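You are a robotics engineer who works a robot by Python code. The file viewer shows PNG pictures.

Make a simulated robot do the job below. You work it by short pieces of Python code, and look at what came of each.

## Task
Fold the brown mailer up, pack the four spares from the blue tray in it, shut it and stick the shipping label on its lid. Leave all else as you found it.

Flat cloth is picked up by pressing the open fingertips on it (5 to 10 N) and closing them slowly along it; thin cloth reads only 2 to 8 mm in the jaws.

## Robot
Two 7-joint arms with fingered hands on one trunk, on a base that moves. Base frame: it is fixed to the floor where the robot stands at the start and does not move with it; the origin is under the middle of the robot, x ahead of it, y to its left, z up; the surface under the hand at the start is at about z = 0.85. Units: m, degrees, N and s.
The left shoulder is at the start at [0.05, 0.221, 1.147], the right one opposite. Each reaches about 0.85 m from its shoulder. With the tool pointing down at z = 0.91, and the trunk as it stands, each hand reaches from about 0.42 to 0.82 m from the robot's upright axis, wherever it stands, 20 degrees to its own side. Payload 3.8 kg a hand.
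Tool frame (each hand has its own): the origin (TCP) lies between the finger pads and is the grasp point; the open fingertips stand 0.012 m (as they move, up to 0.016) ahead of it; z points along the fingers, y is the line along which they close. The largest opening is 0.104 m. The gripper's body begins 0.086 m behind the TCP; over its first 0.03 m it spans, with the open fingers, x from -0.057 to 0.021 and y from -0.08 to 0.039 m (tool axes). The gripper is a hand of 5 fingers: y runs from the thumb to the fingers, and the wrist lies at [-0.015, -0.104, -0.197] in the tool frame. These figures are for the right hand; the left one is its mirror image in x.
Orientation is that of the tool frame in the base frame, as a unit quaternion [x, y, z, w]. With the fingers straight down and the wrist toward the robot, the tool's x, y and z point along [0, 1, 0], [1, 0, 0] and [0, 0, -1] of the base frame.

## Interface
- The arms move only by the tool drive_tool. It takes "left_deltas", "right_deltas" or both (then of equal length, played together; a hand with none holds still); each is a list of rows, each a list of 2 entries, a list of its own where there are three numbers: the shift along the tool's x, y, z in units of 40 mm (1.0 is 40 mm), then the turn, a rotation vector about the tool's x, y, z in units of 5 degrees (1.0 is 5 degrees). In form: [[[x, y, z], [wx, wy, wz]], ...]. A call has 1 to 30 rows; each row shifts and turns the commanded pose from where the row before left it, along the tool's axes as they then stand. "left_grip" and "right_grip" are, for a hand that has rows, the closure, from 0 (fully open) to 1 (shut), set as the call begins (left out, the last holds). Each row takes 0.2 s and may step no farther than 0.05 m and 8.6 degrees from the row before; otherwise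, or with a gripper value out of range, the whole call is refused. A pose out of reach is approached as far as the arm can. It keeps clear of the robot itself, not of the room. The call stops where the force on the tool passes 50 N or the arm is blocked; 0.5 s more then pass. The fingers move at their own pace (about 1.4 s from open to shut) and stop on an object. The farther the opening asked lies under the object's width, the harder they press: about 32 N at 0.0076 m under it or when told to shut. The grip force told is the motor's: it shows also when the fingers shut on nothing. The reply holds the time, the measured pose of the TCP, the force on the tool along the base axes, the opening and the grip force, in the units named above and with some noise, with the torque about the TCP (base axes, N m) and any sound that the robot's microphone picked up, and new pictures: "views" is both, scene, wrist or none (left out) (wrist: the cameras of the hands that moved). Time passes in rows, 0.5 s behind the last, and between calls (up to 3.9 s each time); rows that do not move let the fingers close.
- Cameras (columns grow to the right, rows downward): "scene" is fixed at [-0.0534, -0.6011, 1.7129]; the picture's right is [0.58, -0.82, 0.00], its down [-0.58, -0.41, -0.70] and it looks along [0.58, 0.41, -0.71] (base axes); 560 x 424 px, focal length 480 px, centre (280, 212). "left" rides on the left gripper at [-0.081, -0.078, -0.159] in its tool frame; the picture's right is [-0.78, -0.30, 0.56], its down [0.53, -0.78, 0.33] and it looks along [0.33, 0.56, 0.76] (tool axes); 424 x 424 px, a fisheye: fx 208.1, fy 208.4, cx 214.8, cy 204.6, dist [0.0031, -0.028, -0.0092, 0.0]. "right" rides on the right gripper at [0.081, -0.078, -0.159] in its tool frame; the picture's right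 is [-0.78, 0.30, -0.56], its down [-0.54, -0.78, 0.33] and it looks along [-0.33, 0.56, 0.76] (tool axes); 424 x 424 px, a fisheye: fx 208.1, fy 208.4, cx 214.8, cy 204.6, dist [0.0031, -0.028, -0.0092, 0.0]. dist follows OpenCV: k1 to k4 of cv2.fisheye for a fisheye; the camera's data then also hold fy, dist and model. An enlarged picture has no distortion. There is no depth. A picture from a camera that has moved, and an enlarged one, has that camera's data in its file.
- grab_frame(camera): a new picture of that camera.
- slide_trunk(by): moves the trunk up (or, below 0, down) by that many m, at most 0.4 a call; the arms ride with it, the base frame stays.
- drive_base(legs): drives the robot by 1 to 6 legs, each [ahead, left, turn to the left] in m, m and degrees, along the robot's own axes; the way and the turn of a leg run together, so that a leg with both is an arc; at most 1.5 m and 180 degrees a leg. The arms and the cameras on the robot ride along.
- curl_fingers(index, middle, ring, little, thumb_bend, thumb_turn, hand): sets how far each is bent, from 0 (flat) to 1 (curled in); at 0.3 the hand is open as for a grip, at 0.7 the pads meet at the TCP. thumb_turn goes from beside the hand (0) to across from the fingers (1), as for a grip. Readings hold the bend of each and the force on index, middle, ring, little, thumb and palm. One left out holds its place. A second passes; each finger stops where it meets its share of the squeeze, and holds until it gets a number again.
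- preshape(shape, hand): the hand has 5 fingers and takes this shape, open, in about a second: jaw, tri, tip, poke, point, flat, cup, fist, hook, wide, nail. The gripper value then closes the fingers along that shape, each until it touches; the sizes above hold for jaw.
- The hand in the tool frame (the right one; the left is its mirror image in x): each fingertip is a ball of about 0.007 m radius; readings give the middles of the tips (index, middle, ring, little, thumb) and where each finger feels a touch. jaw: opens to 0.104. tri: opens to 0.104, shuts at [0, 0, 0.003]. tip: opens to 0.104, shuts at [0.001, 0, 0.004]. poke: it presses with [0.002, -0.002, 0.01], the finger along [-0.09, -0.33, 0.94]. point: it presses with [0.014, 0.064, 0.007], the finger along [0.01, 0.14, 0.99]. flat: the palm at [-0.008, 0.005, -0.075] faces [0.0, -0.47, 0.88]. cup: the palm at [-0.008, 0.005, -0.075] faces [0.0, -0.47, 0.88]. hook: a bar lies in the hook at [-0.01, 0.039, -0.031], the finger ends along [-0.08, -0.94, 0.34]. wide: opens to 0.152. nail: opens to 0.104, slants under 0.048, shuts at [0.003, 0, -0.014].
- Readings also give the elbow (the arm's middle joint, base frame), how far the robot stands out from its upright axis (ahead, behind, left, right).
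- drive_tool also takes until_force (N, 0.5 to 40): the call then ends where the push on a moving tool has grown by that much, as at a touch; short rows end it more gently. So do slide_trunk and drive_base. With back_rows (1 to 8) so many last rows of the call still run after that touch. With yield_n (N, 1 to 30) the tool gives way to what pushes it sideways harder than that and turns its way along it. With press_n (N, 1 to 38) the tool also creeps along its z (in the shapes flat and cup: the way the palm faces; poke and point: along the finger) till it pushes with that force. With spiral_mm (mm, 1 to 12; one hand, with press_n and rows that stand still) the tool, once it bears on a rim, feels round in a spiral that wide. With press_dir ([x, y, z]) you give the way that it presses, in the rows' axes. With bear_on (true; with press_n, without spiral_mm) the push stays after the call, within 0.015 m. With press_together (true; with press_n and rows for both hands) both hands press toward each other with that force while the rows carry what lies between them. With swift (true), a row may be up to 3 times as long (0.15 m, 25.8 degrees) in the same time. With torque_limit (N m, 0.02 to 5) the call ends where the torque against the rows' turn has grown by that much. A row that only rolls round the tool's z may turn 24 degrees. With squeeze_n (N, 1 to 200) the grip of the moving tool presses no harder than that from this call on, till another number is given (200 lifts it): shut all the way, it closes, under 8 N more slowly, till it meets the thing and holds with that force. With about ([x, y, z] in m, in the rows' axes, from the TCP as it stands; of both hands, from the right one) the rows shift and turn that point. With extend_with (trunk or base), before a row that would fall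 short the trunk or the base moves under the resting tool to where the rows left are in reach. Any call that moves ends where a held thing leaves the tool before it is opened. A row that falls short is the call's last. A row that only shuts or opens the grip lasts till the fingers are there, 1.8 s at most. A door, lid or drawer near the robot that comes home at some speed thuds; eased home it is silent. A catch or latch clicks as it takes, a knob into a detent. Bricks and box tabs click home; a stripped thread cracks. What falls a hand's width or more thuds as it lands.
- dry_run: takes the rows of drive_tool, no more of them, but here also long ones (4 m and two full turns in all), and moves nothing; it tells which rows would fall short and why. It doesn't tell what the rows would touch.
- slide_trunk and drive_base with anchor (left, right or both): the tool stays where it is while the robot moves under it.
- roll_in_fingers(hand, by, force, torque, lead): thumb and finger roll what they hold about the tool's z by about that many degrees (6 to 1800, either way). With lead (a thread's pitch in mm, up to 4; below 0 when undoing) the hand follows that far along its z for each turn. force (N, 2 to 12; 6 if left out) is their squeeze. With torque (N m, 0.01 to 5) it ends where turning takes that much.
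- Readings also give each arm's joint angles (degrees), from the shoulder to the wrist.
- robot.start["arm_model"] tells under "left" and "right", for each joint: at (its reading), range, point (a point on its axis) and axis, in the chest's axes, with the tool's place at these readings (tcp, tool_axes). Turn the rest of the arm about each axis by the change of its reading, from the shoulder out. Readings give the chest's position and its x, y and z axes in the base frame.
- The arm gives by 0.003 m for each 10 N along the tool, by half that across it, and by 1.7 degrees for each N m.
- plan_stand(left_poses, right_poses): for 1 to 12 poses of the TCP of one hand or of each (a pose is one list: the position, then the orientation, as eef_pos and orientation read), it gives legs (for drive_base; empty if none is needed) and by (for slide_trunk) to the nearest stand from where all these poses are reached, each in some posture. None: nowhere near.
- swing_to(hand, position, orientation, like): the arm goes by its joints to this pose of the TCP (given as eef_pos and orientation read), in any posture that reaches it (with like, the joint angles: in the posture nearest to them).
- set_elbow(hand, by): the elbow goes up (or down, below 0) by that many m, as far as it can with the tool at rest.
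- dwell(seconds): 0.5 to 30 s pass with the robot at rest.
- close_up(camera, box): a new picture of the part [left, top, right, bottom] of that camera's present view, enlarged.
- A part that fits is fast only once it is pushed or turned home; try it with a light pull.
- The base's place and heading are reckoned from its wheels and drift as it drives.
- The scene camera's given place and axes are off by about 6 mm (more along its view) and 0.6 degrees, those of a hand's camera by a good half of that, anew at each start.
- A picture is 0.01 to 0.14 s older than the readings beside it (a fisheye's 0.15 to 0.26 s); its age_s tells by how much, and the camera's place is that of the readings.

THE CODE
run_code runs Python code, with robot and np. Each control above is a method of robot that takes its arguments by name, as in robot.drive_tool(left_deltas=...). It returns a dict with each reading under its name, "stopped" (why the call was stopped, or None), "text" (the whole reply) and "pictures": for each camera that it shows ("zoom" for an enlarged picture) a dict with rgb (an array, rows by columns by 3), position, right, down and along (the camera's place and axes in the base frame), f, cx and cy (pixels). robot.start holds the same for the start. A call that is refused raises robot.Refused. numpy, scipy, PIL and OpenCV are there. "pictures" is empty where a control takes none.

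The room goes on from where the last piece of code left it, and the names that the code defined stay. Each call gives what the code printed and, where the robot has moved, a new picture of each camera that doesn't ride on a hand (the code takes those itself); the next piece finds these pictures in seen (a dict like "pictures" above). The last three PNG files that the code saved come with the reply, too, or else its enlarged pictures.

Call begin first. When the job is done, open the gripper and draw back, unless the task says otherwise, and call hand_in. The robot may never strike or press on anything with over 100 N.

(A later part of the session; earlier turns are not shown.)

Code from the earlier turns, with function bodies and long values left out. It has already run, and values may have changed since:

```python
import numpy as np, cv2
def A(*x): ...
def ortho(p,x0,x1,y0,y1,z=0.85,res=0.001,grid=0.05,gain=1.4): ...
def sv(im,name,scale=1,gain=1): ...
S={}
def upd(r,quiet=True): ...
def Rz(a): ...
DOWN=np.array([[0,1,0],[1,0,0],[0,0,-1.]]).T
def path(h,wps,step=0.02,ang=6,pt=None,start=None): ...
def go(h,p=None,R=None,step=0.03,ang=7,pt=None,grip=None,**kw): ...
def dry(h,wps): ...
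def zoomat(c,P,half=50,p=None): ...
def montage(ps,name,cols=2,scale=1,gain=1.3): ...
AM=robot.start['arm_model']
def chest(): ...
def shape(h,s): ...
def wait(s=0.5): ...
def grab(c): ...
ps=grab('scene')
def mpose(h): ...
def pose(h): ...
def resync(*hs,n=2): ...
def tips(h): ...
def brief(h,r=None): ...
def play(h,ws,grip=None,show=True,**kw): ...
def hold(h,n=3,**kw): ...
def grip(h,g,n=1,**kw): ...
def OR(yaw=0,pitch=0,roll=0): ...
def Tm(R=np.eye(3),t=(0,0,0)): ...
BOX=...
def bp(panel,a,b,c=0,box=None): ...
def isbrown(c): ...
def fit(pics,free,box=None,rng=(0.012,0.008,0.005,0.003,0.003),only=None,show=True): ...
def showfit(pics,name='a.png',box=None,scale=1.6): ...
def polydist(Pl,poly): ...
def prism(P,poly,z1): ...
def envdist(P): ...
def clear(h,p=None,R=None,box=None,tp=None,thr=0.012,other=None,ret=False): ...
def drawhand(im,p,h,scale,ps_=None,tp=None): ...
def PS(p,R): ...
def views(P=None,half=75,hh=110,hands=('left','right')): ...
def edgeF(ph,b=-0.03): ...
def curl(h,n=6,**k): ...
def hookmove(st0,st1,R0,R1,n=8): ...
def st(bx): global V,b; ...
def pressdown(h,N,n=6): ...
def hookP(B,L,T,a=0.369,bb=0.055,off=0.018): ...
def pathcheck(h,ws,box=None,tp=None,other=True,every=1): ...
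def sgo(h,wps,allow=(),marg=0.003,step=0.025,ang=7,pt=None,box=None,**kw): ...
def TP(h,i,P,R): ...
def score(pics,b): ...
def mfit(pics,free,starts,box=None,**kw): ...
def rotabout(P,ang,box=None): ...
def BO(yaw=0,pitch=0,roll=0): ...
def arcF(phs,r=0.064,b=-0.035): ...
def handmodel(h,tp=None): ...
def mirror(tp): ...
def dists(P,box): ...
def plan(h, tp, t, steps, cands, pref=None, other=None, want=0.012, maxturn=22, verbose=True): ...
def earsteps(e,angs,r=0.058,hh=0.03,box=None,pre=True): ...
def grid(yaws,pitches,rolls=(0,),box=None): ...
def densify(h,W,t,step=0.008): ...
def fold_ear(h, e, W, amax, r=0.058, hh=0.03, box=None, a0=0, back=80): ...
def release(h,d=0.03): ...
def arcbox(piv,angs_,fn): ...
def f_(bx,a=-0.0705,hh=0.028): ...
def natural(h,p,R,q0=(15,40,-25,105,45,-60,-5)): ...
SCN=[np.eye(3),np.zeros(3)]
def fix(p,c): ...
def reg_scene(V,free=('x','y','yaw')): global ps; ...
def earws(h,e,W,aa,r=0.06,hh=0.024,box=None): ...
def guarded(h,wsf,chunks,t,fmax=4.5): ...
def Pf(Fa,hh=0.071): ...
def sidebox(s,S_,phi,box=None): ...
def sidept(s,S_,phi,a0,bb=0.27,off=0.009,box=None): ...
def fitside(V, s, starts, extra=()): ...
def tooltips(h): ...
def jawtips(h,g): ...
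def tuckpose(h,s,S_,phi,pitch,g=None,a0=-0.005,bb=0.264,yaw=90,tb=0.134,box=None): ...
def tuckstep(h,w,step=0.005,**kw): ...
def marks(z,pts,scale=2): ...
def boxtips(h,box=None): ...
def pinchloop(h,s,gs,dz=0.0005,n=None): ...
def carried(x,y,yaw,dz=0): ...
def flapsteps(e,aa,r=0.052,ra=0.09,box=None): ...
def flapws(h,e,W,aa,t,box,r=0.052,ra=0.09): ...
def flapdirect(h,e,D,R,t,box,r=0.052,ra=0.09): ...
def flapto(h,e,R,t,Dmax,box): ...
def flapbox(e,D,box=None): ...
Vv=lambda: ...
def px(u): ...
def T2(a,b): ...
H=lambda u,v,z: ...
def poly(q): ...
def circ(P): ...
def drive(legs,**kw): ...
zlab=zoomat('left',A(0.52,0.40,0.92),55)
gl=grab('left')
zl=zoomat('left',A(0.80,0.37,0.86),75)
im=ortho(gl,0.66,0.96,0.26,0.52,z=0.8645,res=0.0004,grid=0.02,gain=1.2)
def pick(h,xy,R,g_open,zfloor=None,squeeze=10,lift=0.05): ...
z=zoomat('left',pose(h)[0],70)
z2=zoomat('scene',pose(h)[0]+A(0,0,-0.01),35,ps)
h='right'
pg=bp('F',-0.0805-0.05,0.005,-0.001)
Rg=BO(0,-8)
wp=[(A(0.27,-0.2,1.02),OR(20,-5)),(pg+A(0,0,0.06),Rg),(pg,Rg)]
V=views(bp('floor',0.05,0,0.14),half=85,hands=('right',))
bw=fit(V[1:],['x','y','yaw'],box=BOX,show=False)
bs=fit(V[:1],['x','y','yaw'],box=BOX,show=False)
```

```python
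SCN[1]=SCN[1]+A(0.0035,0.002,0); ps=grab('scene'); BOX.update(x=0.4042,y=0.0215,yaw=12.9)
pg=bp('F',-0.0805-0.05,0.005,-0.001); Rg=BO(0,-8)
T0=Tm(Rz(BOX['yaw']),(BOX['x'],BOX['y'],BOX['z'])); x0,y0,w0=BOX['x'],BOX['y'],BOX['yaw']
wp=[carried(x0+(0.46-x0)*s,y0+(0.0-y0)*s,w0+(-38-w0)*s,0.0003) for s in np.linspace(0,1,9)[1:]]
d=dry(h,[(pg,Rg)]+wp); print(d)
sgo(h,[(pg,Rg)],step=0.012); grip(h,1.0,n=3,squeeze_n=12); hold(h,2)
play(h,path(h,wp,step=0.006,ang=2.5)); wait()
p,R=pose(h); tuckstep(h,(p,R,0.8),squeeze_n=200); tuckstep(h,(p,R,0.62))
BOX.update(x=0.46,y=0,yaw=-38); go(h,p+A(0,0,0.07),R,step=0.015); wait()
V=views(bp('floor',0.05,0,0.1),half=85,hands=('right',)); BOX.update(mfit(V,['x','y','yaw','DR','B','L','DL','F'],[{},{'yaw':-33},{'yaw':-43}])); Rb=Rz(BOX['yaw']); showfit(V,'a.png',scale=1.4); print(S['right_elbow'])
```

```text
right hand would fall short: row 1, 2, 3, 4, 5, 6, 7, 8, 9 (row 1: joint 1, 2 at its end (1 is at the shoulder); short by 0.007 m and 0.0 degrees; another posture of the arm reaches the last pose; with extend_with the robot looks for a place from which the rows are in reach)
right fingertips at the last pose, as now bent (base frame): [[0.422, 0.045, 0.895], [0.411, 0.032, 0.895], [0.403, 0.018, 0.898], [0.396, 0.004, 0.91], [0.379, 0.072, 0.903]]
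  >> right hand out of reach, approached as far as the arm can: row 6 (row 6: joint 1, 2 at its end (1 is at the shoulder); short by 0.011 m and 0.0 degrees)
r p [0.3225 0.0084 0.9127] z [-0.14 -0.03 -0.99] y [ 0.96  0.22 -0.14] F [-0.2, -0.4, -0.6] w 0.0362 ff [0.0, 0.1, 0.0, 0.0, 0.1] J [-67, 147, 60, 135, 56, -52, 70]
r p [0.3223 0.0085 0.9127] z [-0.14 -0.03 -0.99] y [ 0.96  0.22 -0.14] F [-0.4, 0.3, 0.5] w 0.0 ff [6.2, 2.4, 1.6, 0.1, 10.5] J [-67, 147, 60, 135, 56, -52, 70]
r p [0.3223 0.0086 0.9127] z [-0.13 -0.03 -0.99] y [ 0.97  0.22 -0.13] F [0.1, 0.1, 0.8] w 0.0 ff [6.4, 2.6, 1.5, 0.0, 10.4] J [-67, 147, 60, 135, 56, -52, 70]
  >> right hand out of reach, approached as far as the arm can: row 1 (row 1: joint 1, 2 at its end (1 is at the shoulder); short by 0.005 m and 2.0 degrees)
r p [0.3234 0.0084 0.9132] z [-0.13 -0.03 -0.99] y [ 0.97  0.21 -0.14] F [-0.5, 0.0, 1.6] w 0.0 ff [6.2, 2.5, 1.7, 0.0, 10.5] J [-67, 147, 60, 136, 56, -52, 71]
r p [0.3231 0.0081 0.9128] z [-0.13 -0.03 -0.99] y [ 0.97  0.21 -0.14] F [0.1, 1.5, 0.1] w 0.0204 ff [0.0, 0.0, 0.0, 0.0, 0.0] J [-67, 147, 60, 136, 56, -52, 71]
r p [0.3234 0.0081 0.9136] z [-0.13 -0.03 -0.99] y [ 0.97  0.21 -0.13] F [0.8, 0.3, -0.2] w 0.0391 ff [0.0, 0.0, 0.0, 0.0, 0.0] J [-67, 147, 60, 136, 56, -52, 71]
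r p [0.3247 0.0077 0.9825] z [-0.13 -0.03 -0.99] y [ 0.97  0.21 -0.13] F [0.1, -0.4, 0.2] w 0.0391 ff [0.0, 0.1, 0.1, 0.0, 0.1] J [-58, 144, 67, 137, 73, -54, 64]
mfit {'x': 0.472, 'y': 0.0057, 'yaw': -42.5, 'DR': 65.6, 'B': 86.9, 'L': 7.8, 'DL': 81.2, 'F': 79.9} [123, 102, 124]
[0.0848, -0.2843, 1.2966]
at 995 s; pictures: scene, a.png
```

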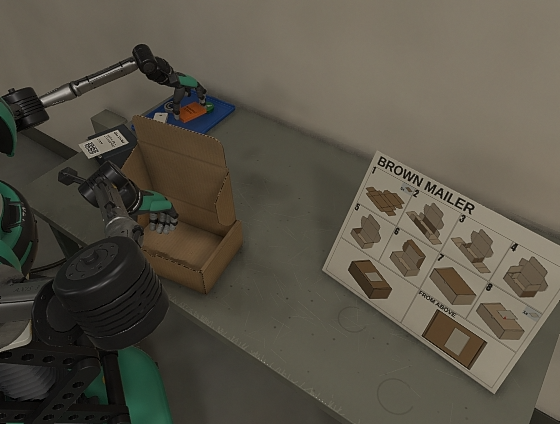

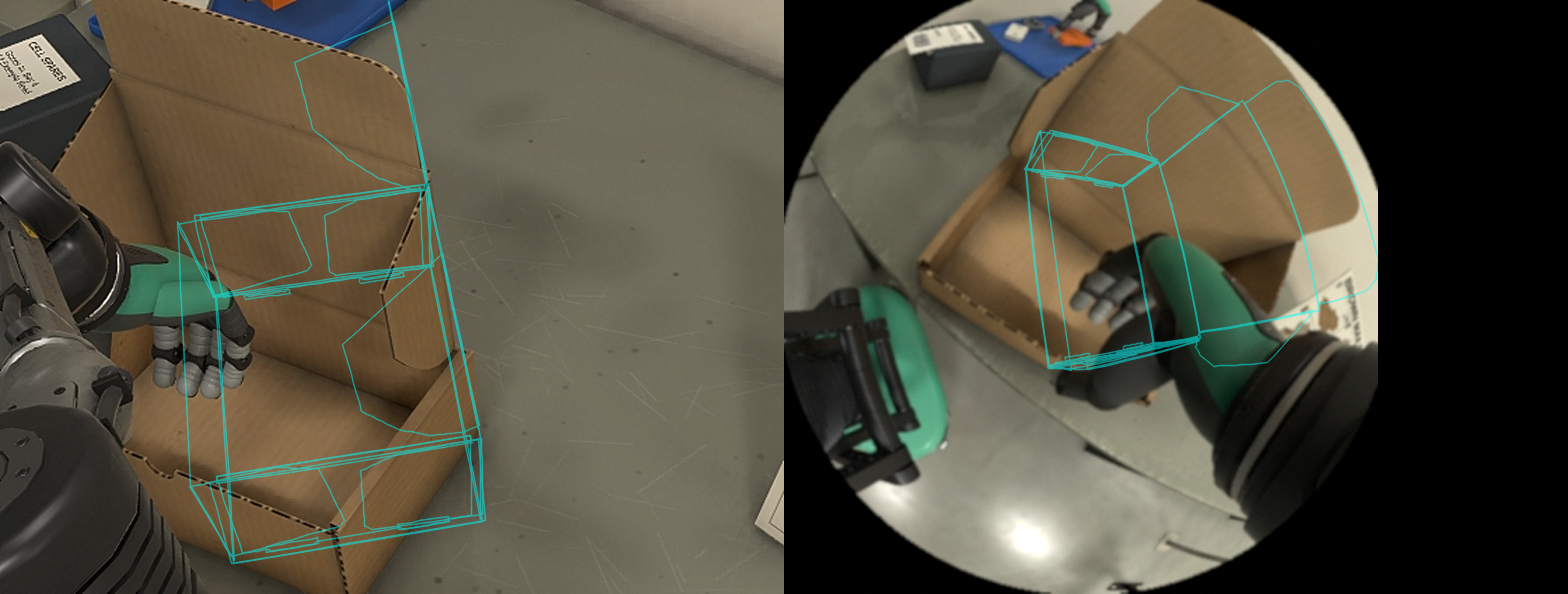

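```python
BOX.update(x=0.4042,y=0.0215,yaw=12.9,DR=85.6,B=90.7,L=2.4,DL=88,F=88.6)
r=robot.set_elbow(hand='right',by=-0.3); upd(r); print(r['stopped']); resync('right'); brief('right'); print(S['right_elbow'])
V=views(bp('floor',0.05,0,0.1),half=85,hands=('right',)); BOX.update(mfit(V,['x','y','yaw','DR','B','L','DL','F'],[{}])); Rb=Rz(BOX['yaw'])
pg=bp('F',-0.0805-0.05,0.005,-0.001); Rg=BO(0,-8)
T0=Tm(Rz(BOX['yaw']),(BOX['x'],BOX['y'],BOX['z'])); x0,y0,w0=BOX['x'],BOX['y'],BOX['yaw']
wp=[carried(x0+(0.46-x0)*s,y0+(0.0-y0)*s,w0+(-38-w0)*s,0.0003) for s in np.linspace(0,1,9)[1:]]
print(dry(h,[(pg,Rg)]+wp)); showfit(V,'a.png',scale=1.4)
```

```text
None
r p [0.3236 0.007  0.9831] z [-0.13 -0.02 -0.99] y [ 0.97  0.21 -0.14] F [-0.1, -0.3, 0.0] w 0.0391 ff [0.0, 0.1, 0.0, 0.1, 0.0] J [-66, 141, 74, 137, 71, -60, 61]
[0.0827, -0.2978, 1.2653]
mfit {'x': 0.4015, 'y': 0.0177, 'yaw': 10.5, 'DR': 86.5, 'B': 90.6, 'L': 2.7, 'DL': 88.4, 'F': 87.5} [289]
right hand would fall short: row 1, 2, 3, 4, 5, 6, 7, 8, 9 (row 1: joint 1, 2 at its end (1 is at the shoulder); short by 0.007 m and 0.0 degrees; another posture of the arm reaches the last pose; with extend_with the robot looks for a place from which the rows are in reach)
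right fingertips at the last pose, as now bent (base frame): [[0.422, 0.044, 0.892], [0.412, 0.03, 0.892], [0.403, 0.016, 0.896], [0.396, 0.002, 0.908], [0.377, 0.072, 0.901]]
at 997 s; pictures: scene, a.png
```

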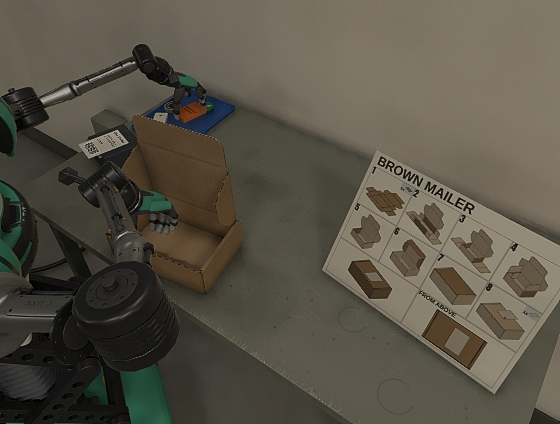

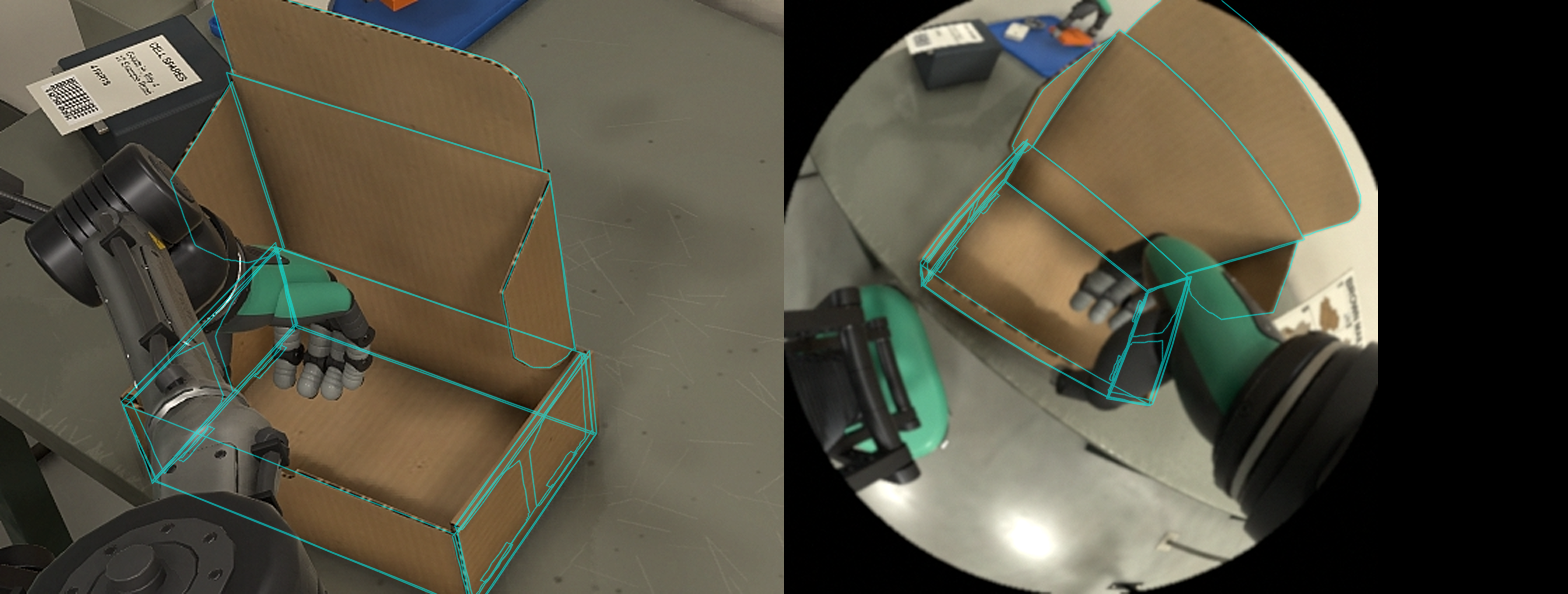

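```python
sgo(h,[(A(0.30,-0.03,1.02),BO(0,-5)),(A(0.27,-0.25,1.04),OR(10,0))],step=0.025)
r=robot.slide_trunk(by=0.10); upd(r); print(r['stopped']); resync('left'); resync('right'); brief('left'); brief('right'); print(S['left_elbow'],S['right_elbow'])
natural('right',A(0.24,-0.28,1.07),OR(10,5))
print(S['right_elbow'])
Rg=BO(0,0)
wp=[carried(x0+(0.46-x0)*s,y0+(0.0-y0)*s,w0+(-38-w0)*s,0.0003) for s in np.linspace(0,1,9)[1:]]
print(dry(h,[(A(0.29,-0.2,0.98),OR(10,0)),(pg+A(0,0,0.055),Rg),(pg,Rg)]+wp))
```

```text
r p [ 0.2693 -0.2485  1.0416] z [ 0.  0. -1.] y [0.98 0.18 0.  ] F [0.4, 0.0, 0.1] w 0.0397 ff [0.0, 0.0, 0.0, 0.0, 0.0] J [-39, 91, 52, 130, 97, -59, -2]
None
l p [0.788  0.3356 1.0166] z [-0. -0. -1.] y [ 0.98 -0.18 -0.  ] F [0.2, 0.5, -0.7] w 0.0876 ff [3.2, 9.3, 0.0, 0.0, 12.4] J [24, 52, -2, 81, 40, -70, 16]
r p [ 0.2704 -0.2491  1.1385] z [-0. -0. -1.] y [ 0.98  0.17 -0.  ] F [0.2, -0.2, 0.0] w 0.0397 ff [0.1, 0.0, 0.1, 0.0, 0.1] J [-16, 101, 21, 125, 103, -49, -5]
[0.3905, 0.4931, 1.1432] [-0.1567, -0.2911, 1.3508]
[ -2.  46.  17. 125.  72. -83. -22.] 2.5833302069916662e-05
r p [ 0.2388 -0.2784  1.0701] z [ 0.08  0.01 -1.  ] y [0.98 0.18 0.08] F [-0.4, 1.1, 0.2] w 0.0397 ff [0.0, 0.1, 0.0, 0.0, 0.1] J [-3, 47, 17, 125, 73, -82, -21]
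[-0.1515, -0.2193, 1.1046]
every row is in reach
right fingertips at the last pose, as now bent (base frame): [[0.426, 0.041, 0.899], [0.415, 0.028, 0.899], [0.405, 0.014, 0.903], [0.397, 0.001, 0.915], [0.38, 0.07, 0.9]]
at 1007 s; pictures: scene
```

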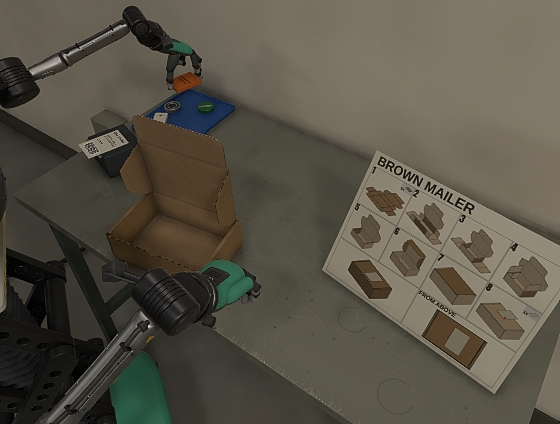

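```python
def okdry(h,wps):
    d=dry(h,wps)
    if 'every row is in reach' not in d: raise RuntimeError(d)
    return True
sgo(h,[(A(0.29,-0.2,0.98),OR(10,0)),(pg+A(0,0,0.055),Rg)],step=0.025)
okdry(h,[(pg,Rg)]+wp)
sgo(h,[(pg,Rg)],step=0.012); grip(h,1.0,n=3,squeeze_n=12); hold(h,2)
okdry(h,wp); play(h,path(h,wp,step=0.006,ang=2.5)); wait()
p,R=pose(h); tuckstep(h,(p,R,0.8),squeeze_n=200); tuckstep(h,(p,R,0.62))
BOX.update(x=0.46,y=0,yaw=-38); go(h,p+A(0,0,0.06),R,step=0.015); wait()
V=views(bp('floor',0.05,0,0.1),half=85,hands=('right',)); BOX.update(mfit(V,['x','y','yaw'],[{},{'yaw':-33},{'yaw':-43}])); BOX.update(mfit(V,['x','y','yaw','DR','B','L','DL','F'],[{}])); Rb=Rz(BOX['yaw']); showfit(V,'a.png',scale=1.4); print(S['right_elbow'])
```

```text
r p [0.3229 0.0039 0.9551] z [ 0. -0. -1.] y [0.98 0.18 0.  ] F [-0.3, -0.1, -0.7] w 0.0397 ff [0.0, 0.0, 0.0, 0.1, 0.1] J [4, 22, -40, 132, 15, -82, 9]
r p [0.3208 0.006  0.9027] z [ 0. -0. -1.] y [0.98 0.18 0.  ] F [-0.2, -0.1, -0.1] w 0.0397 ff [0.0, 0.0, 0.1, 0.0, 0.0] J [0, 24, -42, 127, 13, -72, 9]
r p [0.321  0.006  0.9022] z [ 0. -0. -1.] y [0.98 0.18 0.  ] F [-1.7, 1.1, 0.6] w 0.0001 ff [6.5, 3.0, 1.6, 0.5, 11.7] J [0, 24, -42, 127, 13, -72, 9]
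r p [0.321  0.006  0.9022] z [ 0.  0. -1.] y [0.98 0.18 0.  ] F [-1.2, -0.1, -0.1] w 0.0001 ff [6.5, 3.1, 1.5, 0.5, 11.5] J [0, 24, -42, 127, 13, -72, 9]
r p [0.3987 0.0562 0.9032] z [-0.    0.01 -1.  ] y [ 0.79 -0.62 -0.01] F [0.2, 0.0, -0.8] w 0.0001 ff [6.5, 3.3, 0.6, 0.6, 11.3] J [9, -2, -55, 105, -26, -92, 57]
r p [0.3986 0.0561 0.9035] z [ 0.    0.01 -1.  ] y [ 0.79 -0.62 -0.01] F [-0.4, -0.4, -0.4] w 0.0181 ff [0.0, 0.0, 0.0, 0.0, 0.0] J [9, -2, -55, 105, -26, -92, 57]
r p [0.3987 0.0545 0.9028] z [ 0.    0.01 -1.  ] y [ 0.79 -0.62 -0.01] F [0.4, 0.3, -0.3] w 0.0344 ff [0.1, 0.0, 0.1, 0.0, 0.1] J [9, -2, -55, 105, -26, -92, 57]
r p [0.3996 0.0552 0.9619] z [-0.   -0.01 -1.  ] y [ 0.79 -0.62  0.  ] F [0.1, 0.1, 0.7] w 0.0345 ff [0.0, 0.0, 0.0, 0.0, 0.0] J [18, -1, -59, 110, -20, -103, 59]
mfit {'x': 0.4576, 'y': 0.0011, 'yaw': -41.6} [326, 331, 319]
mfit {'x': 0.4582, 'y': 0.0003, 'yaw': -41.5, 'DR': 86.5, 'B': 90.8, 'L': 3.9, 'DL': 86.7, 'F': 88.3} [332]
[0.0537, -0.0504, 1.024]
at 1026 s; pictures: scene, a.png
```

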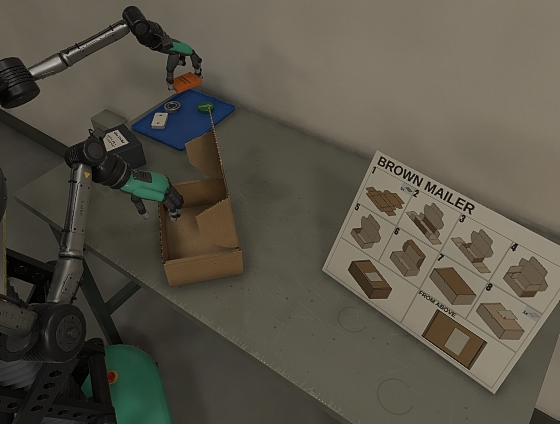

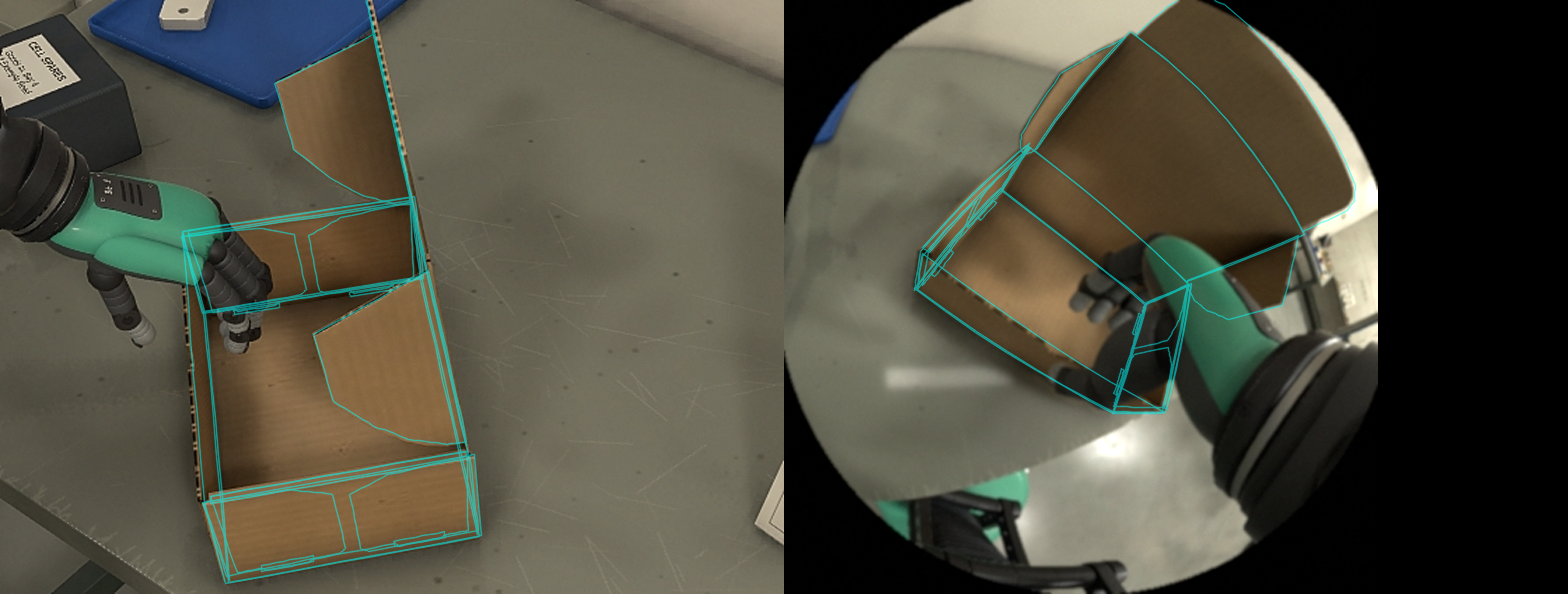

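```python
sgo('right',[(A(0.36,0.02,0.985),OR(-25,0)),(A(0.30,-0.15,1.0),OR(0,0)),(A(0.24,-0.30,1.03),OR(15,5))],step=0.03)
h='left'
def armclear(h,box=None):
    c,Cc=chest(); sh=c+Cc@A(AM[h]['point'][1]); el=A(S[h+'_elbow']); p,R=mpose(h); wr=p+R@A(0.015 if h=='left' else -0.015,-0.104,-0.197)
    P=np.r_[np.linspace(sh,el,8),np.linspace(el,wr,10)]; r=np.r_[np.full(8,0.06),np.linspace(0.06,0.035,10)]
    D=dists(P,BOX if box is None else box); return {n:int((d-r).min()*1000) for n,d in D.items() if (d-r).min()<0.08}
def carry(h,ab,ry=0,zrel=0.0128,gopen=0.0):
    R=BO(ry,0)
    wp=[(A(0.66,0.29,1.01),OR(-30,0)),(bp('floor',-0.085,0.19,0.135),BO(0,0)),(bp('floor',-0.085,max(ab[1],0.0),0.13),R),(bp('floor',min(ab[0],-0.015),ab[1],0.12),R),(bp('floor',min(ab[0],-0.005),ab[1],0.05),R),(bp('floor',ab[0],ab[1],0.024),R)]
    okdry(h,wp)
    for w in wp:
        sgo(h,[w],step=0.022,show=False,marg=0.002); print(np.round(w[0],3),'w',S[h+'_grip_width'],S[h+'_finger forces'][:5],'elbow',np.round(S[h+'_elbow'],2),armclear(h))
        if max(S[h+'_finger forces'])<2: raise RuntimeError('lost it')
    hold(h,1,show=False)
    r=go(h,bp('floor',ab[0],ab[1],0.009),R,step=0.0015,until_force=2.5); print('z',round(mpose(h)[0][2],4))
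carry(h,(-0.003,-0.066))
z=zoomat('left',pose(h)[0],80); z2=zoomat('scene',bp('floor',0,0,0.03),55,ps); montage([z['rgb'],z2['rgb']],'a.png',cols=2,gain=1.3)
```

```text
Traceback (most recent call last):
  File "code150", line 1, in <module>
    sgo('right',[(A(0.36,0.02,0.985),OR(-25,0)),(A(0.30,-0.15,1.0),OR(0,0)),(A(0.24,-0.30,1.03),OR(15,5))],step=0.03)
    ~~~^^^^^^^^^^^^^^^^^^^^^^^^^^^^^^^^^^^^^^^^^^^^^^^^^^^^^^^^^^^^^^^^^^^^^^^^^^^^^^^^^^^^^^^^^^^^^^^^^^^^^^^^^^^^^^
  File "code60", line 14, in sgo
    if bad: raise RuntimeError('path not clear '+h+str(bad))
            ^^^^^^^^^^^^^^^^^^^^^^^^^^^^^^^^^^^^^^^^^^^^^^^^
RuntimeError: path not clear right{'DR': (0, 'ring1', '4/15')}
at 1026 s; pictures: none, as the robot has not moved
```

```python
p,R=pose('right')
wp=[(bp('floor',-0.115,-0.01,0.125),R),(bp('floor',-0.11,-0.12,0.13),BO(15,0)),(A(0.27,-0.17,1.0),OR(0,0)),(A(0.24,-0.30,1.03),OR(15,5))]
okdry('right',wp); sgo('right',wp,step=0.03)
h='left'
def armclear(h,box=None):
    c,Cc=chest(); sh=c+Cc@A(AM[h]['point'][1]); el=A(S[h+'_elbow']); p,R=mpose(h); wr=p+R@A(0.015 if h=='left' else -0.015,-0.104,-0.197)
    P=np.r_[np.linspace(sh,el,8),np.linspace(el,wr,10)]; r=np.r_[np.full(8,0.06),np.linspace(0.06,0.035,10)]
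    D=dists(P,BOX if box is None else box); return {n:int((d-r).min()*1000) for n,d in D.items() if (d-r).min()<0.08}
def carry(h,ab,ry=0,zrel=0.0128,gopen=0.0):
    R=BO(ry,0)
    wp=[(A(0.66,0.29,1.01),OR(-30,0)),(bp('floor',-0.085,0.19,0.135),BO(0,0)),(bp('floor',-0.085,max(ab[1],0.0),0.13),R),(bp('floor',min(ab[0],-0.015),ab[1],0.12),R),(bp('floor',min(ab[0],-0.005),ab[1],0.05),R),(bp('floor',ab[0],ab[1],0.024),R)]
    okdry(h,wp)
    for w in wp:
        sgo(h,[w],step=0.022,show=False,marg=0.002); print(np.round(w[0],3),'w',S[h+'_grip_width'],S[h+'_finger forces'][:5],'elbow',np.round(S[h+'_elbow'],2),armclear(h))
        if max(S[h+'_finger forces'])<2: raise RuntimeError('lost it')
    hold(h,1,show=False)
    r=go(h,bp('floor',ab[0],ab[1],0.009),R,step=0.0015,until_force=2.5); print('z',round(mpose(h)[0][2],4))
carry(h,(-0.003,-0.066))
z=zoomat('left',pose(h)[0],80); z2=zoomat('scene',bp('floor',0,0,0.03),55,ps); montage([z['rgb'],z2['rgb']],'a.png',cols=2,gain=1.3)
```

```text
r p [ 0.2382 -0.3035  1.0287] z [ 0.09  0.03 -1.  ] y [0.96 0.26 0.09] F [0.1, -0.8, -0.4] w 0.0345 ff [0.1, 0.0, 0.0, 0.1, 0.0] J [-12, 65, 12, 117, 88, -62, -31]
[0.66 0.29 1.01] w 0.0868 [2.9, 9.2, 0.0, 0.1, 12.1] elbow [0.32 0.55 1.13] {}
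[0.52  0.199 0.988] w 0.0869 [2.9, 9.2, 0.1, 0.1, 12.0] elbow [0.28 0.55 1.1 ] {}
[0.395 0.057 0.982] w 0.0869 [2.9, 9.3, 0.0, 0.1, 12.1] elbow [0.29 0.43 1.03] {}
[ 0.403 -0.039  0.972] w 0.0869 [3.2, 8.5, 0.0, 0.0, 11.7] elbow [0.3  0.34 1.03] {}
[ 0.411 -0.046  0.903] w 0.087 [2.5, 9.6, 0.0, 0.0, 12.2] elbow [0.29 0.35 1.02] {}
[ 0.412 -0.047  0.876] w 0.087 [2.6, 9.5, 0.0, 0.1, 12.2] elbow [0.29 0.35 1.02] {}
  >> stopped in row 9 (left hand): the force on the tool changed by as much as was asked; the commanded pose now lies on the row's line, as far along as the tool got
l p [ 0.4128 -0.0473  0.8659] z [-0.   -0.01 -1.  ] y [ 0.75 -0.66  0.  ] F [0.7, 1.1, 0.5] w 0.087 ff [3.4, 9.7, 0.0, 0.1, 12.4] J [14, 15, -46, 105, -4, -73, 41]
z 0.8659
at 1043 s; pictures: scene, a.png
```

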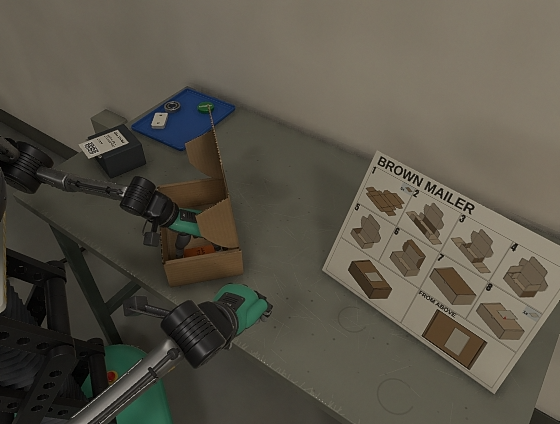

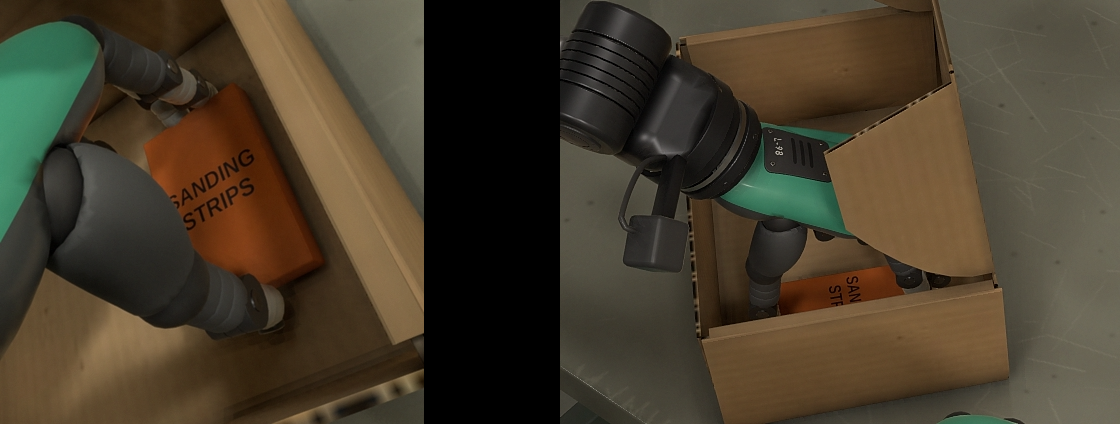

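```python
TRI={}
def tritips(g):
    y=0.0585-0.052*g; return A([[-0.009,y,0.0045],[0.009,y,0.0042],[0.0248,-0.007,-0.0549],[0.0365,-0.0091,-0.0611],[0,-y-0.0015,0.0025]])
def letgo(h,ab,gopen,ry=0):
    p,R=pose(h); tuckstep(h,(p+A(0,0,0.0003),R,gopen),squeeze_n=200); hold(h,2,show=False)
    sgo(h,[(p+A(0,0,0.02),R)],allow=('floor','table'),step=0.006,show=False,marg=0.0)
    sgo(h,[(bp('floor',min(ab[0],-0.012),ab[1],0.06),R),(bp('floor',min(ab[0],-0.02),ab[1],0.12),R),(bp('floor',-0.085,max(ab[1],0.0),0.13),BO(0,0))],step=0.02,marg=0.0)
    wait()
letgo(h,(-0.003,-0.066),0.07)
V=views(bp('floor',0.0,0,0.06),half=70,hands=('left',)); BOX.update(mfit(V,['x','y','yaw','L'],[{}])); Rb=Rz(BOX['yaw']); showfit(V,'a.png',scale=1.4)
def rectpts(c,l,w,ang):
    u=A(np.cos(np.radians(ang)),np.sin(np.radians(ang))); v=A(-u[1],u[0]); return A([c+u*l/2*s+v*w/2*t for s,t in ((1,1),(1,-1),(-1,-1),(-1,1))])
def circpts(c,d): t=np.linspace(0,2*np.pi,16,endpoint=False); return c+d/2*np.c_[np.cos(t),np.sin(t)]
def dens(P): return np.concatenate([np.linspace(P[i],P[(i+1)%len(P)],4,endpoint=False) for i in range(len(P))])
def pd(Q,P): return A([-cv2.pointPolygonTest((P*1000).astype(np.float32),(float(q[0]*1000),float(q[1]*1000)),True)/1000 for q in Q]).min()
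orange=rectpts(A(-0.003,-0.066),0.083,0.055,0)
feas={}
for nm_,w in (('block',0.0375),('round',0.054)):
    g=(0.104-(w+0.009))/0.104; out=[]
    for ry in (-45,-30,-15,0,15,30):
        for a_ in np.arange(-0.035,0.041,0.005):
            for b_ in np.arange(-0.02,0.081,0.005):
                c=A(a_,b_); P=rectpts(c,0.0375,0.072,ry) if nm_=='block' else circpts(c,0.054)
                if P[:,0].min()<-0.058 or P[:,0].max()>0.072 or P[:,1].max()>0.104 or pd(dens(P),orange)<0.003: continue
                tp=tritips(g); F=(Rz(ry)@DOWN@tp[[0,1,4]].T).T[:,:2]+c
                if pd(F,orange)<0.009: continue
                D,_=clear('left',bp('floor',a_,b_,0.013),BO(ry,0),tp=tp,ret=True); m=min(v.min() for k,v in D.items() if k not in('floor','table'))
                if m>0.004: out.append((a_,b_,ry,P,F,m))
    feas[nm_]=out; print(nm_,len(out))
```

```text
l p [ 0.4128 -0.0474  0.8654] z [-0. -0. -1.] y [ 0.75 -0.66 -0.  ] F [-0.7, -0.5, -0.8] w 0.0972 ff [0.0, 0.0, 0.0, 0.1, 0.1] J [14, 15, -46, 105, -4, -73, 41]
l p [0.3934 0.056  0.9815] z [ 0.  0. -1.] y [ 0.75 -0.66 -0.  ] F [0.9, 0.0, -0.1] w 0.0972 ff [0.0, 0.0, 0.0, 0.0, 0.0] J [6, 28, -36, 138, 5, -92, 37]
mfit {'x': 0.4579, 'y': -0.0002, 'yaw': -41.3, 'L': 4.0} [348]
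block 568
round 665
at 1050 s; pictures: scene, a.png
```

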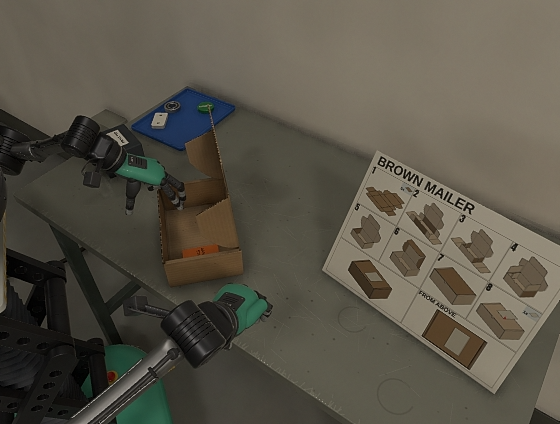

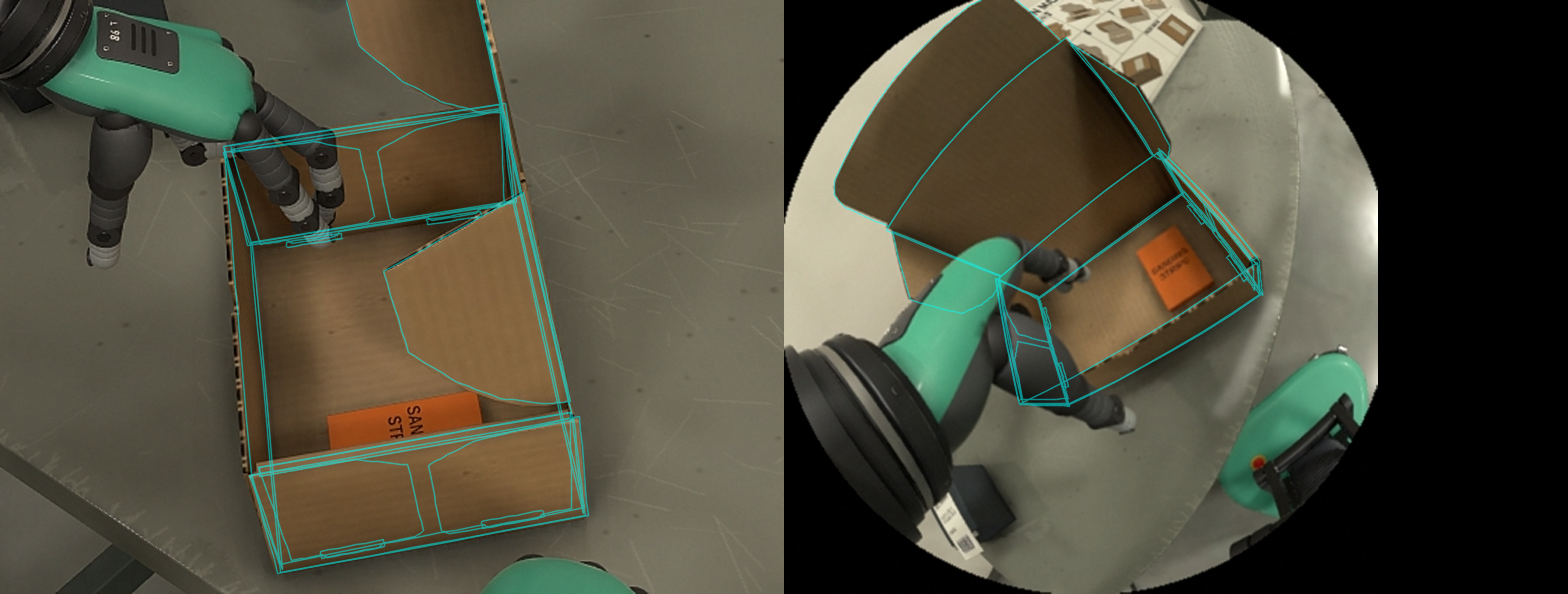

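```python
Bk=feas['block']; Rd=feas['round']
Cr=A([[r_[0],r_[1]] for r_ in Rd]); Fr=A([r_[4] for r_ in Rd]); mr=A([r_[5] for r_ in Rd])
gap=np.linalg.norm(Cr[:,None]-Cr[None],axis=-1)-0.054          # i first, j second
fg=np.linalg.norm(Cr[:,None,None]-Fr[None],axis=-1).min(-1)-0.027-0.007
pair=np.minimum(gap,fg)
best=[]
for b_ in Bk:
    P=b_[3]; d=-np.abs(0)+polydist(np.c_[Cr,np.zeros(len(Cr))],P)-0.027 if True else 0
    f=polydist(np.c_[Fr.reshape(-1,2),np.zeros(len(Cr)*3)],P).reshape(-1,3).min(1)-0.007
    s=np.minimum(np.minimum(d,f),mr-0.002)
    M=np.minimum(np.minimum(s[:,None],s[None]),pair); M=np.minimum(M,b_[5]-0.002)
    M=M-1e-5*(abs(b_[2])+np.abs(A([r_[2] for r_ in Rd]))[:,None]+np.abs(A([r_[2] for r_ in Rd]))[None])
    i,j=np.unravel_index(M.argmax(),M.shape); best.append((M[i,j],b_[:3],Rd[i][:3],Rd[j][:3]))
best.sort(key=lambda t:-t[0])
for b_ in best[:6]: print(round(b_[0],4),[np.round(q,3).tolist() for q in b_[1:]])
```

```text
0.0036 [[0.025, 0.055, 30.0], [-0.03, 0.05, -45.0], [-0.005, -0.005, 0.0]]
0.0026 [[0.025, 0.05, 30.0], [-0.03, 0.045, -45.0], [0.0, -0.005, 0.0]]
0.0024 [[0.025, 0.06, 30.0], [-0.03, 0.045, -45.0], [0.0, -0.005, 0.0]]
0.0024 [[0.02, 0.06, 30.0], [-0.03, 0.045, -45.0], [0.0, -0.005, 0.0]]
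0.0014 [[0.02, 0.055, 30.0], [-0.03, 0.045, -45.0], [0.0, -0.005, 0.0]]
0.001 [[0.025, 0.045, 30.0], [-0.03, 0.045, -45.0], [-0.005, -0.005, -15.0]]
at 1050 s; pictures: none, as the robot has not moved
```

```python
def totray(h,xy,R,g):
    wp=[(bp('floor',-0.085,0.19,0.135),BO(0,0)),(A(0.66,0.29,1.01),OR(-30,0)),(A(xy[0]-0.012,xy[1]+0.025,0.95),R)]
    okdry(h,wp+[(A(xy[0],xy[1],0.864),R)])
    grip(h,g,show=False)
    for w in wp: sgo(h,[w],step=0.03,show=False); print(np.round(w[0],3),np.round(S[h+'_elbow'],2),armclear(h))
    wait(); gl=grab(h); sv(ortho(gl,0.68,0.96,0.28,0.52,z=0.8645,res=0.0004,grid=0.02,gain=1.2),'a.png'); return gl
gl=totray(h,(0.7496,0.4354),OR(-55.5,0),0.485)
```

```text
[0.519 0.199 0.988] [0.28 0.55 1.11] {}
[0.66 0.29 1.01] [0.32 0.55 1.13] {}
[0.738 0.46  0.95 ] [0.36 0.54 1.15] {}
at 1058 s; pictures: scene, a.png
```

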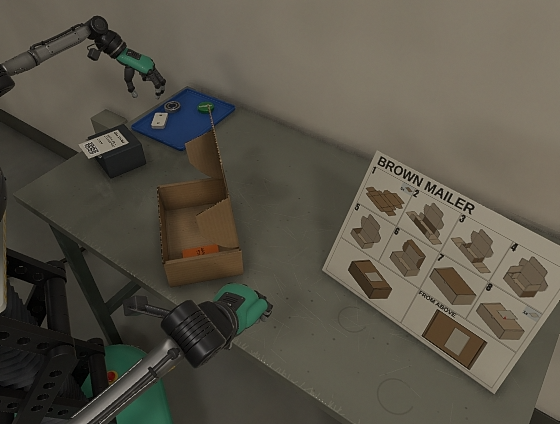

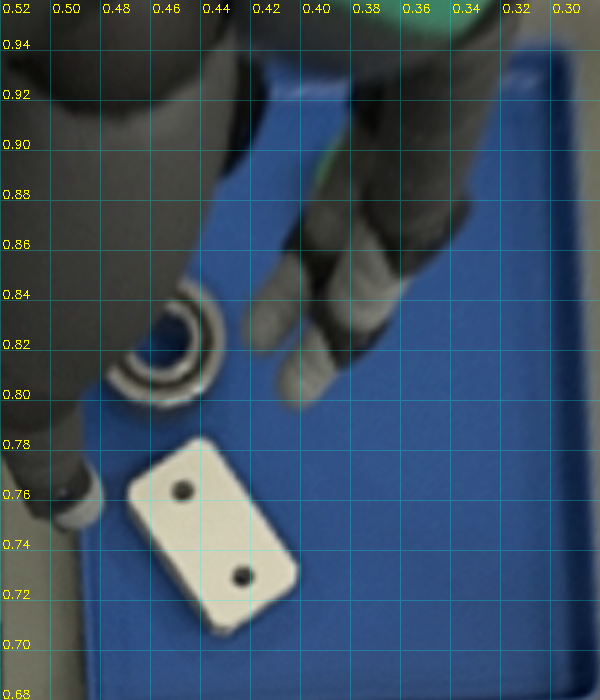

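```python
zg=pick(h,(0.748,0.435),OR(-55,0),0.485,squeeze=14)
z=zoomat('left',pose(h)[0],60)
if 0.03<S['left_grip_width']<0.045:
    p,R=pose(h); go(h,p+A(0,0,0.08),R,step=0.02,show=False)
    carry(h,(0.025,0.055),ry=30)
z2=zoomat('scene',bp('floor',0,0,0.03),55,ps); z3=zoomat('left',pose(h)[0],80); montage([z['rgb'],z2['rgb'],z3['rgb']],'a.png',cols=3,gain=1.3)
```

```text
l p [0.7457 0.435  0.8996] z [-0. -0. -1.] y [ 0.57 -0.82  0.  ] F [-0.5, 0.5, -0.1] w 0.0532 ff [0.0, 0.1, 0.0, 0.0, 0.1] J [16, 53, 7, 54, 80, -67, -63]
l p [0.7484 0.4359 0.8727] z [ 0. -0. -1.] y [ 0.58 -0.82  0.  ] F [-0.6, 0.9, 0.1] w 0.0532 ff [0.1, 0.1, 0.0, 0.0, 0.0] J [19, 50, 5, 48, 79, -65, -67]
  >> stopped in row 7 (left hand): the force on the tool changed by as much as was asked; the commanded pose now lies on the row's line, as far along as the tool got
l p [0.7477 0.4342 0.8649] z [-0. -0. -1.] y [ 0.58 -0.82  0.  ] F [0.0, 0.2, 1.0] w 0.0533 ff [0.0, 0.0, 0.0, 0.1, 0.7] J [20, 50, 5, 47, 79, -64, -68]
stopped stopped in row 7 (left hand): the force on the tool changed by as much as was asked; the commanded pose now lies on the row's line, as far along as the tool got
touch z 0.8649 [[0.7607, 0.403, 0.8613], [0.7744, 0.412, 0.8608], [0.7641, 0.455, 0.9204], [0.7732, 0.4619, 0.927], [0.7271, 0.4631, 0.862]]
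l p [0.7482 0.4355 0.868 ] z [ 0.    0.01 -1.  ] y [ 0.57 -0.82 -0.  ] F [0.2, -0.7, 0.6] w 0.0347 ff [6.7, 6.9, 0.0, 0.0, 13.7] J [20, 50, 5, 48, 78, -64, -67]
l p [0.7482 0.4356 0.868 ] z [ 0.    0.01 -1.  ] y [ 0.57 -0.82 -0.  ] F [0.0, -0.1, 0.0] w 0.0347 ff [6.8, 6.9, 0.1, 0.1, 13.5] J [20, 50, 5, 48, 78, -64, -67]
l p [0.7482 0.4341 0.9159] z [-0.  0. -1.] y [ 0.57 -0.82 -0.  ] F [-0.3, -0.2, -1.0] w 0.0346 ff [6.6, 6.8, 0.0, 0.1, 13.5] J [16, 54, 8, 56, 79, -68, -60]
[0.66 0.29 1.01] w 0.0348 [6.4, 6.7, 0.0, 0.0, 13.0] elbow [0.32 0.55 1.13] {}
[0.519 0.199 0.988] w 0.0338 [6.9, 6.6, 0.0, 0.0, 13.5] elbow [0.28 0.55 1.11] {}
[0.43  0.097 0.982] w 0.0339 [7.1, 6.3, 0.0, 0.0, 13.3] elbow [0.28 0.42 1.03] {}
[0.483 0.051 0.972] w 0.0339 [7.0, 6.3, 0.0, 0.0, 13.3] elbow [0.3  0.37 1.03] {}
[0.49  0.044 0.903] w 0.0339 [7.1, 6.2, 0.1, 0.1, 13.3] elbow [0.29 0.38 1.03] {}
[0.513 0.025 0.876] w 0.0339 [7.0, 6.3, 0.0, 0.1, 13.3] elbow [0.3  0.36 1.02] {}
  >> stopped in row 10 (left hand): the force on the tool changed by as much as was asked; the commanded pose now lies on the row's line, as far along as the tool got
l p [0.5148 0.0252 0.8668] z [ 0.  0. -1.] y [ 0.98 -0.2   0.  ] F [0.4, 1.0, 0.9] w 0.0339 ff [6.8, 6.5, 0.0, 0.0, 13.4] J [14, 17, -36, 102, -10, -82, 58]
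z 0.8668
at 1082 s; pictures: scene, a.png
```

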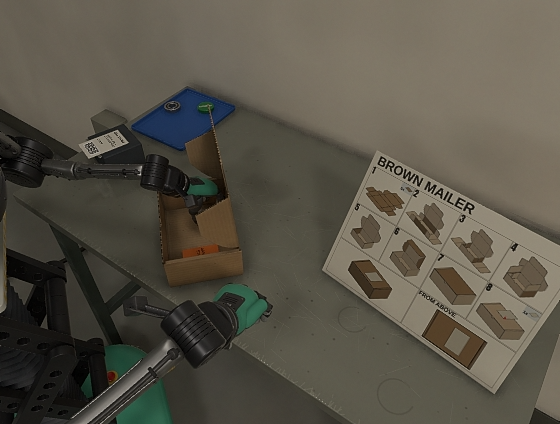

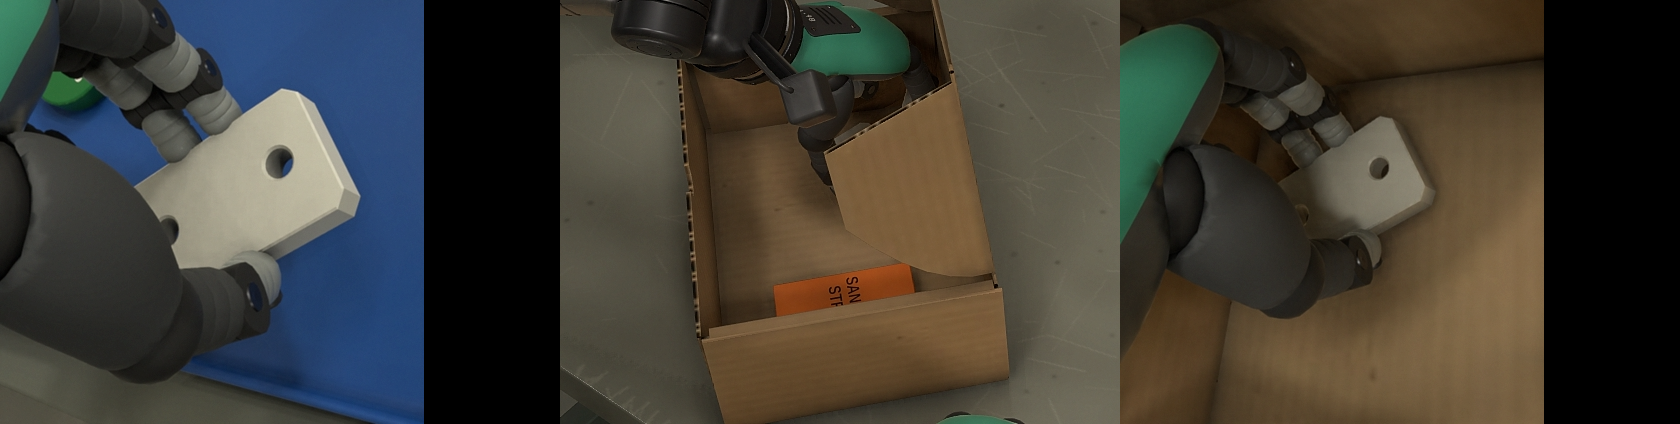

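```python
letgo(h,(0.025,0.055),0.55,ry=30)
V=views(bp('floor',0.0,0,0.06),half=70,hands=('left',)); BOX.update(mfit(V,['x','y','yaw','L'],[{}])); Rb=Rz(BOX['yaw']); showfit(V,'b.png',scale=1.4)
gl=totray(h,(0.826,0.456),OR(0,0),0.33)
```

```text
l p [0.5147 0.0238 0.8657] z [ 0.  0. -1.] y [ 0.98 -0.2   0.  ] F [-0.6, -0.4, 0.6] w 0.0466 ff [0.1, 0.0, 0.0, 0.0, 0.1] J [14, 17, -36, 102, -10, -82, 58]
l p [0.4299 0.0975 0.9832] z [ 0.  0. -1.] y [ 0.75 -0.66  0.  ] F [-0.1, -0.6, -0.5] w 0.0466 ff [0.0, 0.0, 0.1, 0.0, 0.0] J [1, 37, -25, 140, 14, -86, 34]
mfit {'x': 0.4571, 'y': 0.0006, 'yaw': -41.5, 'L': 3.2} [349]
[0.519 0.199 0.988] [0.29 0.55 1.11] {}
[0.66 0.29 1.01] [0.32 0.55 1.13] {}
[0.814 0.481 0.95 ] [0.38 0.51 1.15] {}
at 1096 s; pictures: scene, b.png, a.png
```

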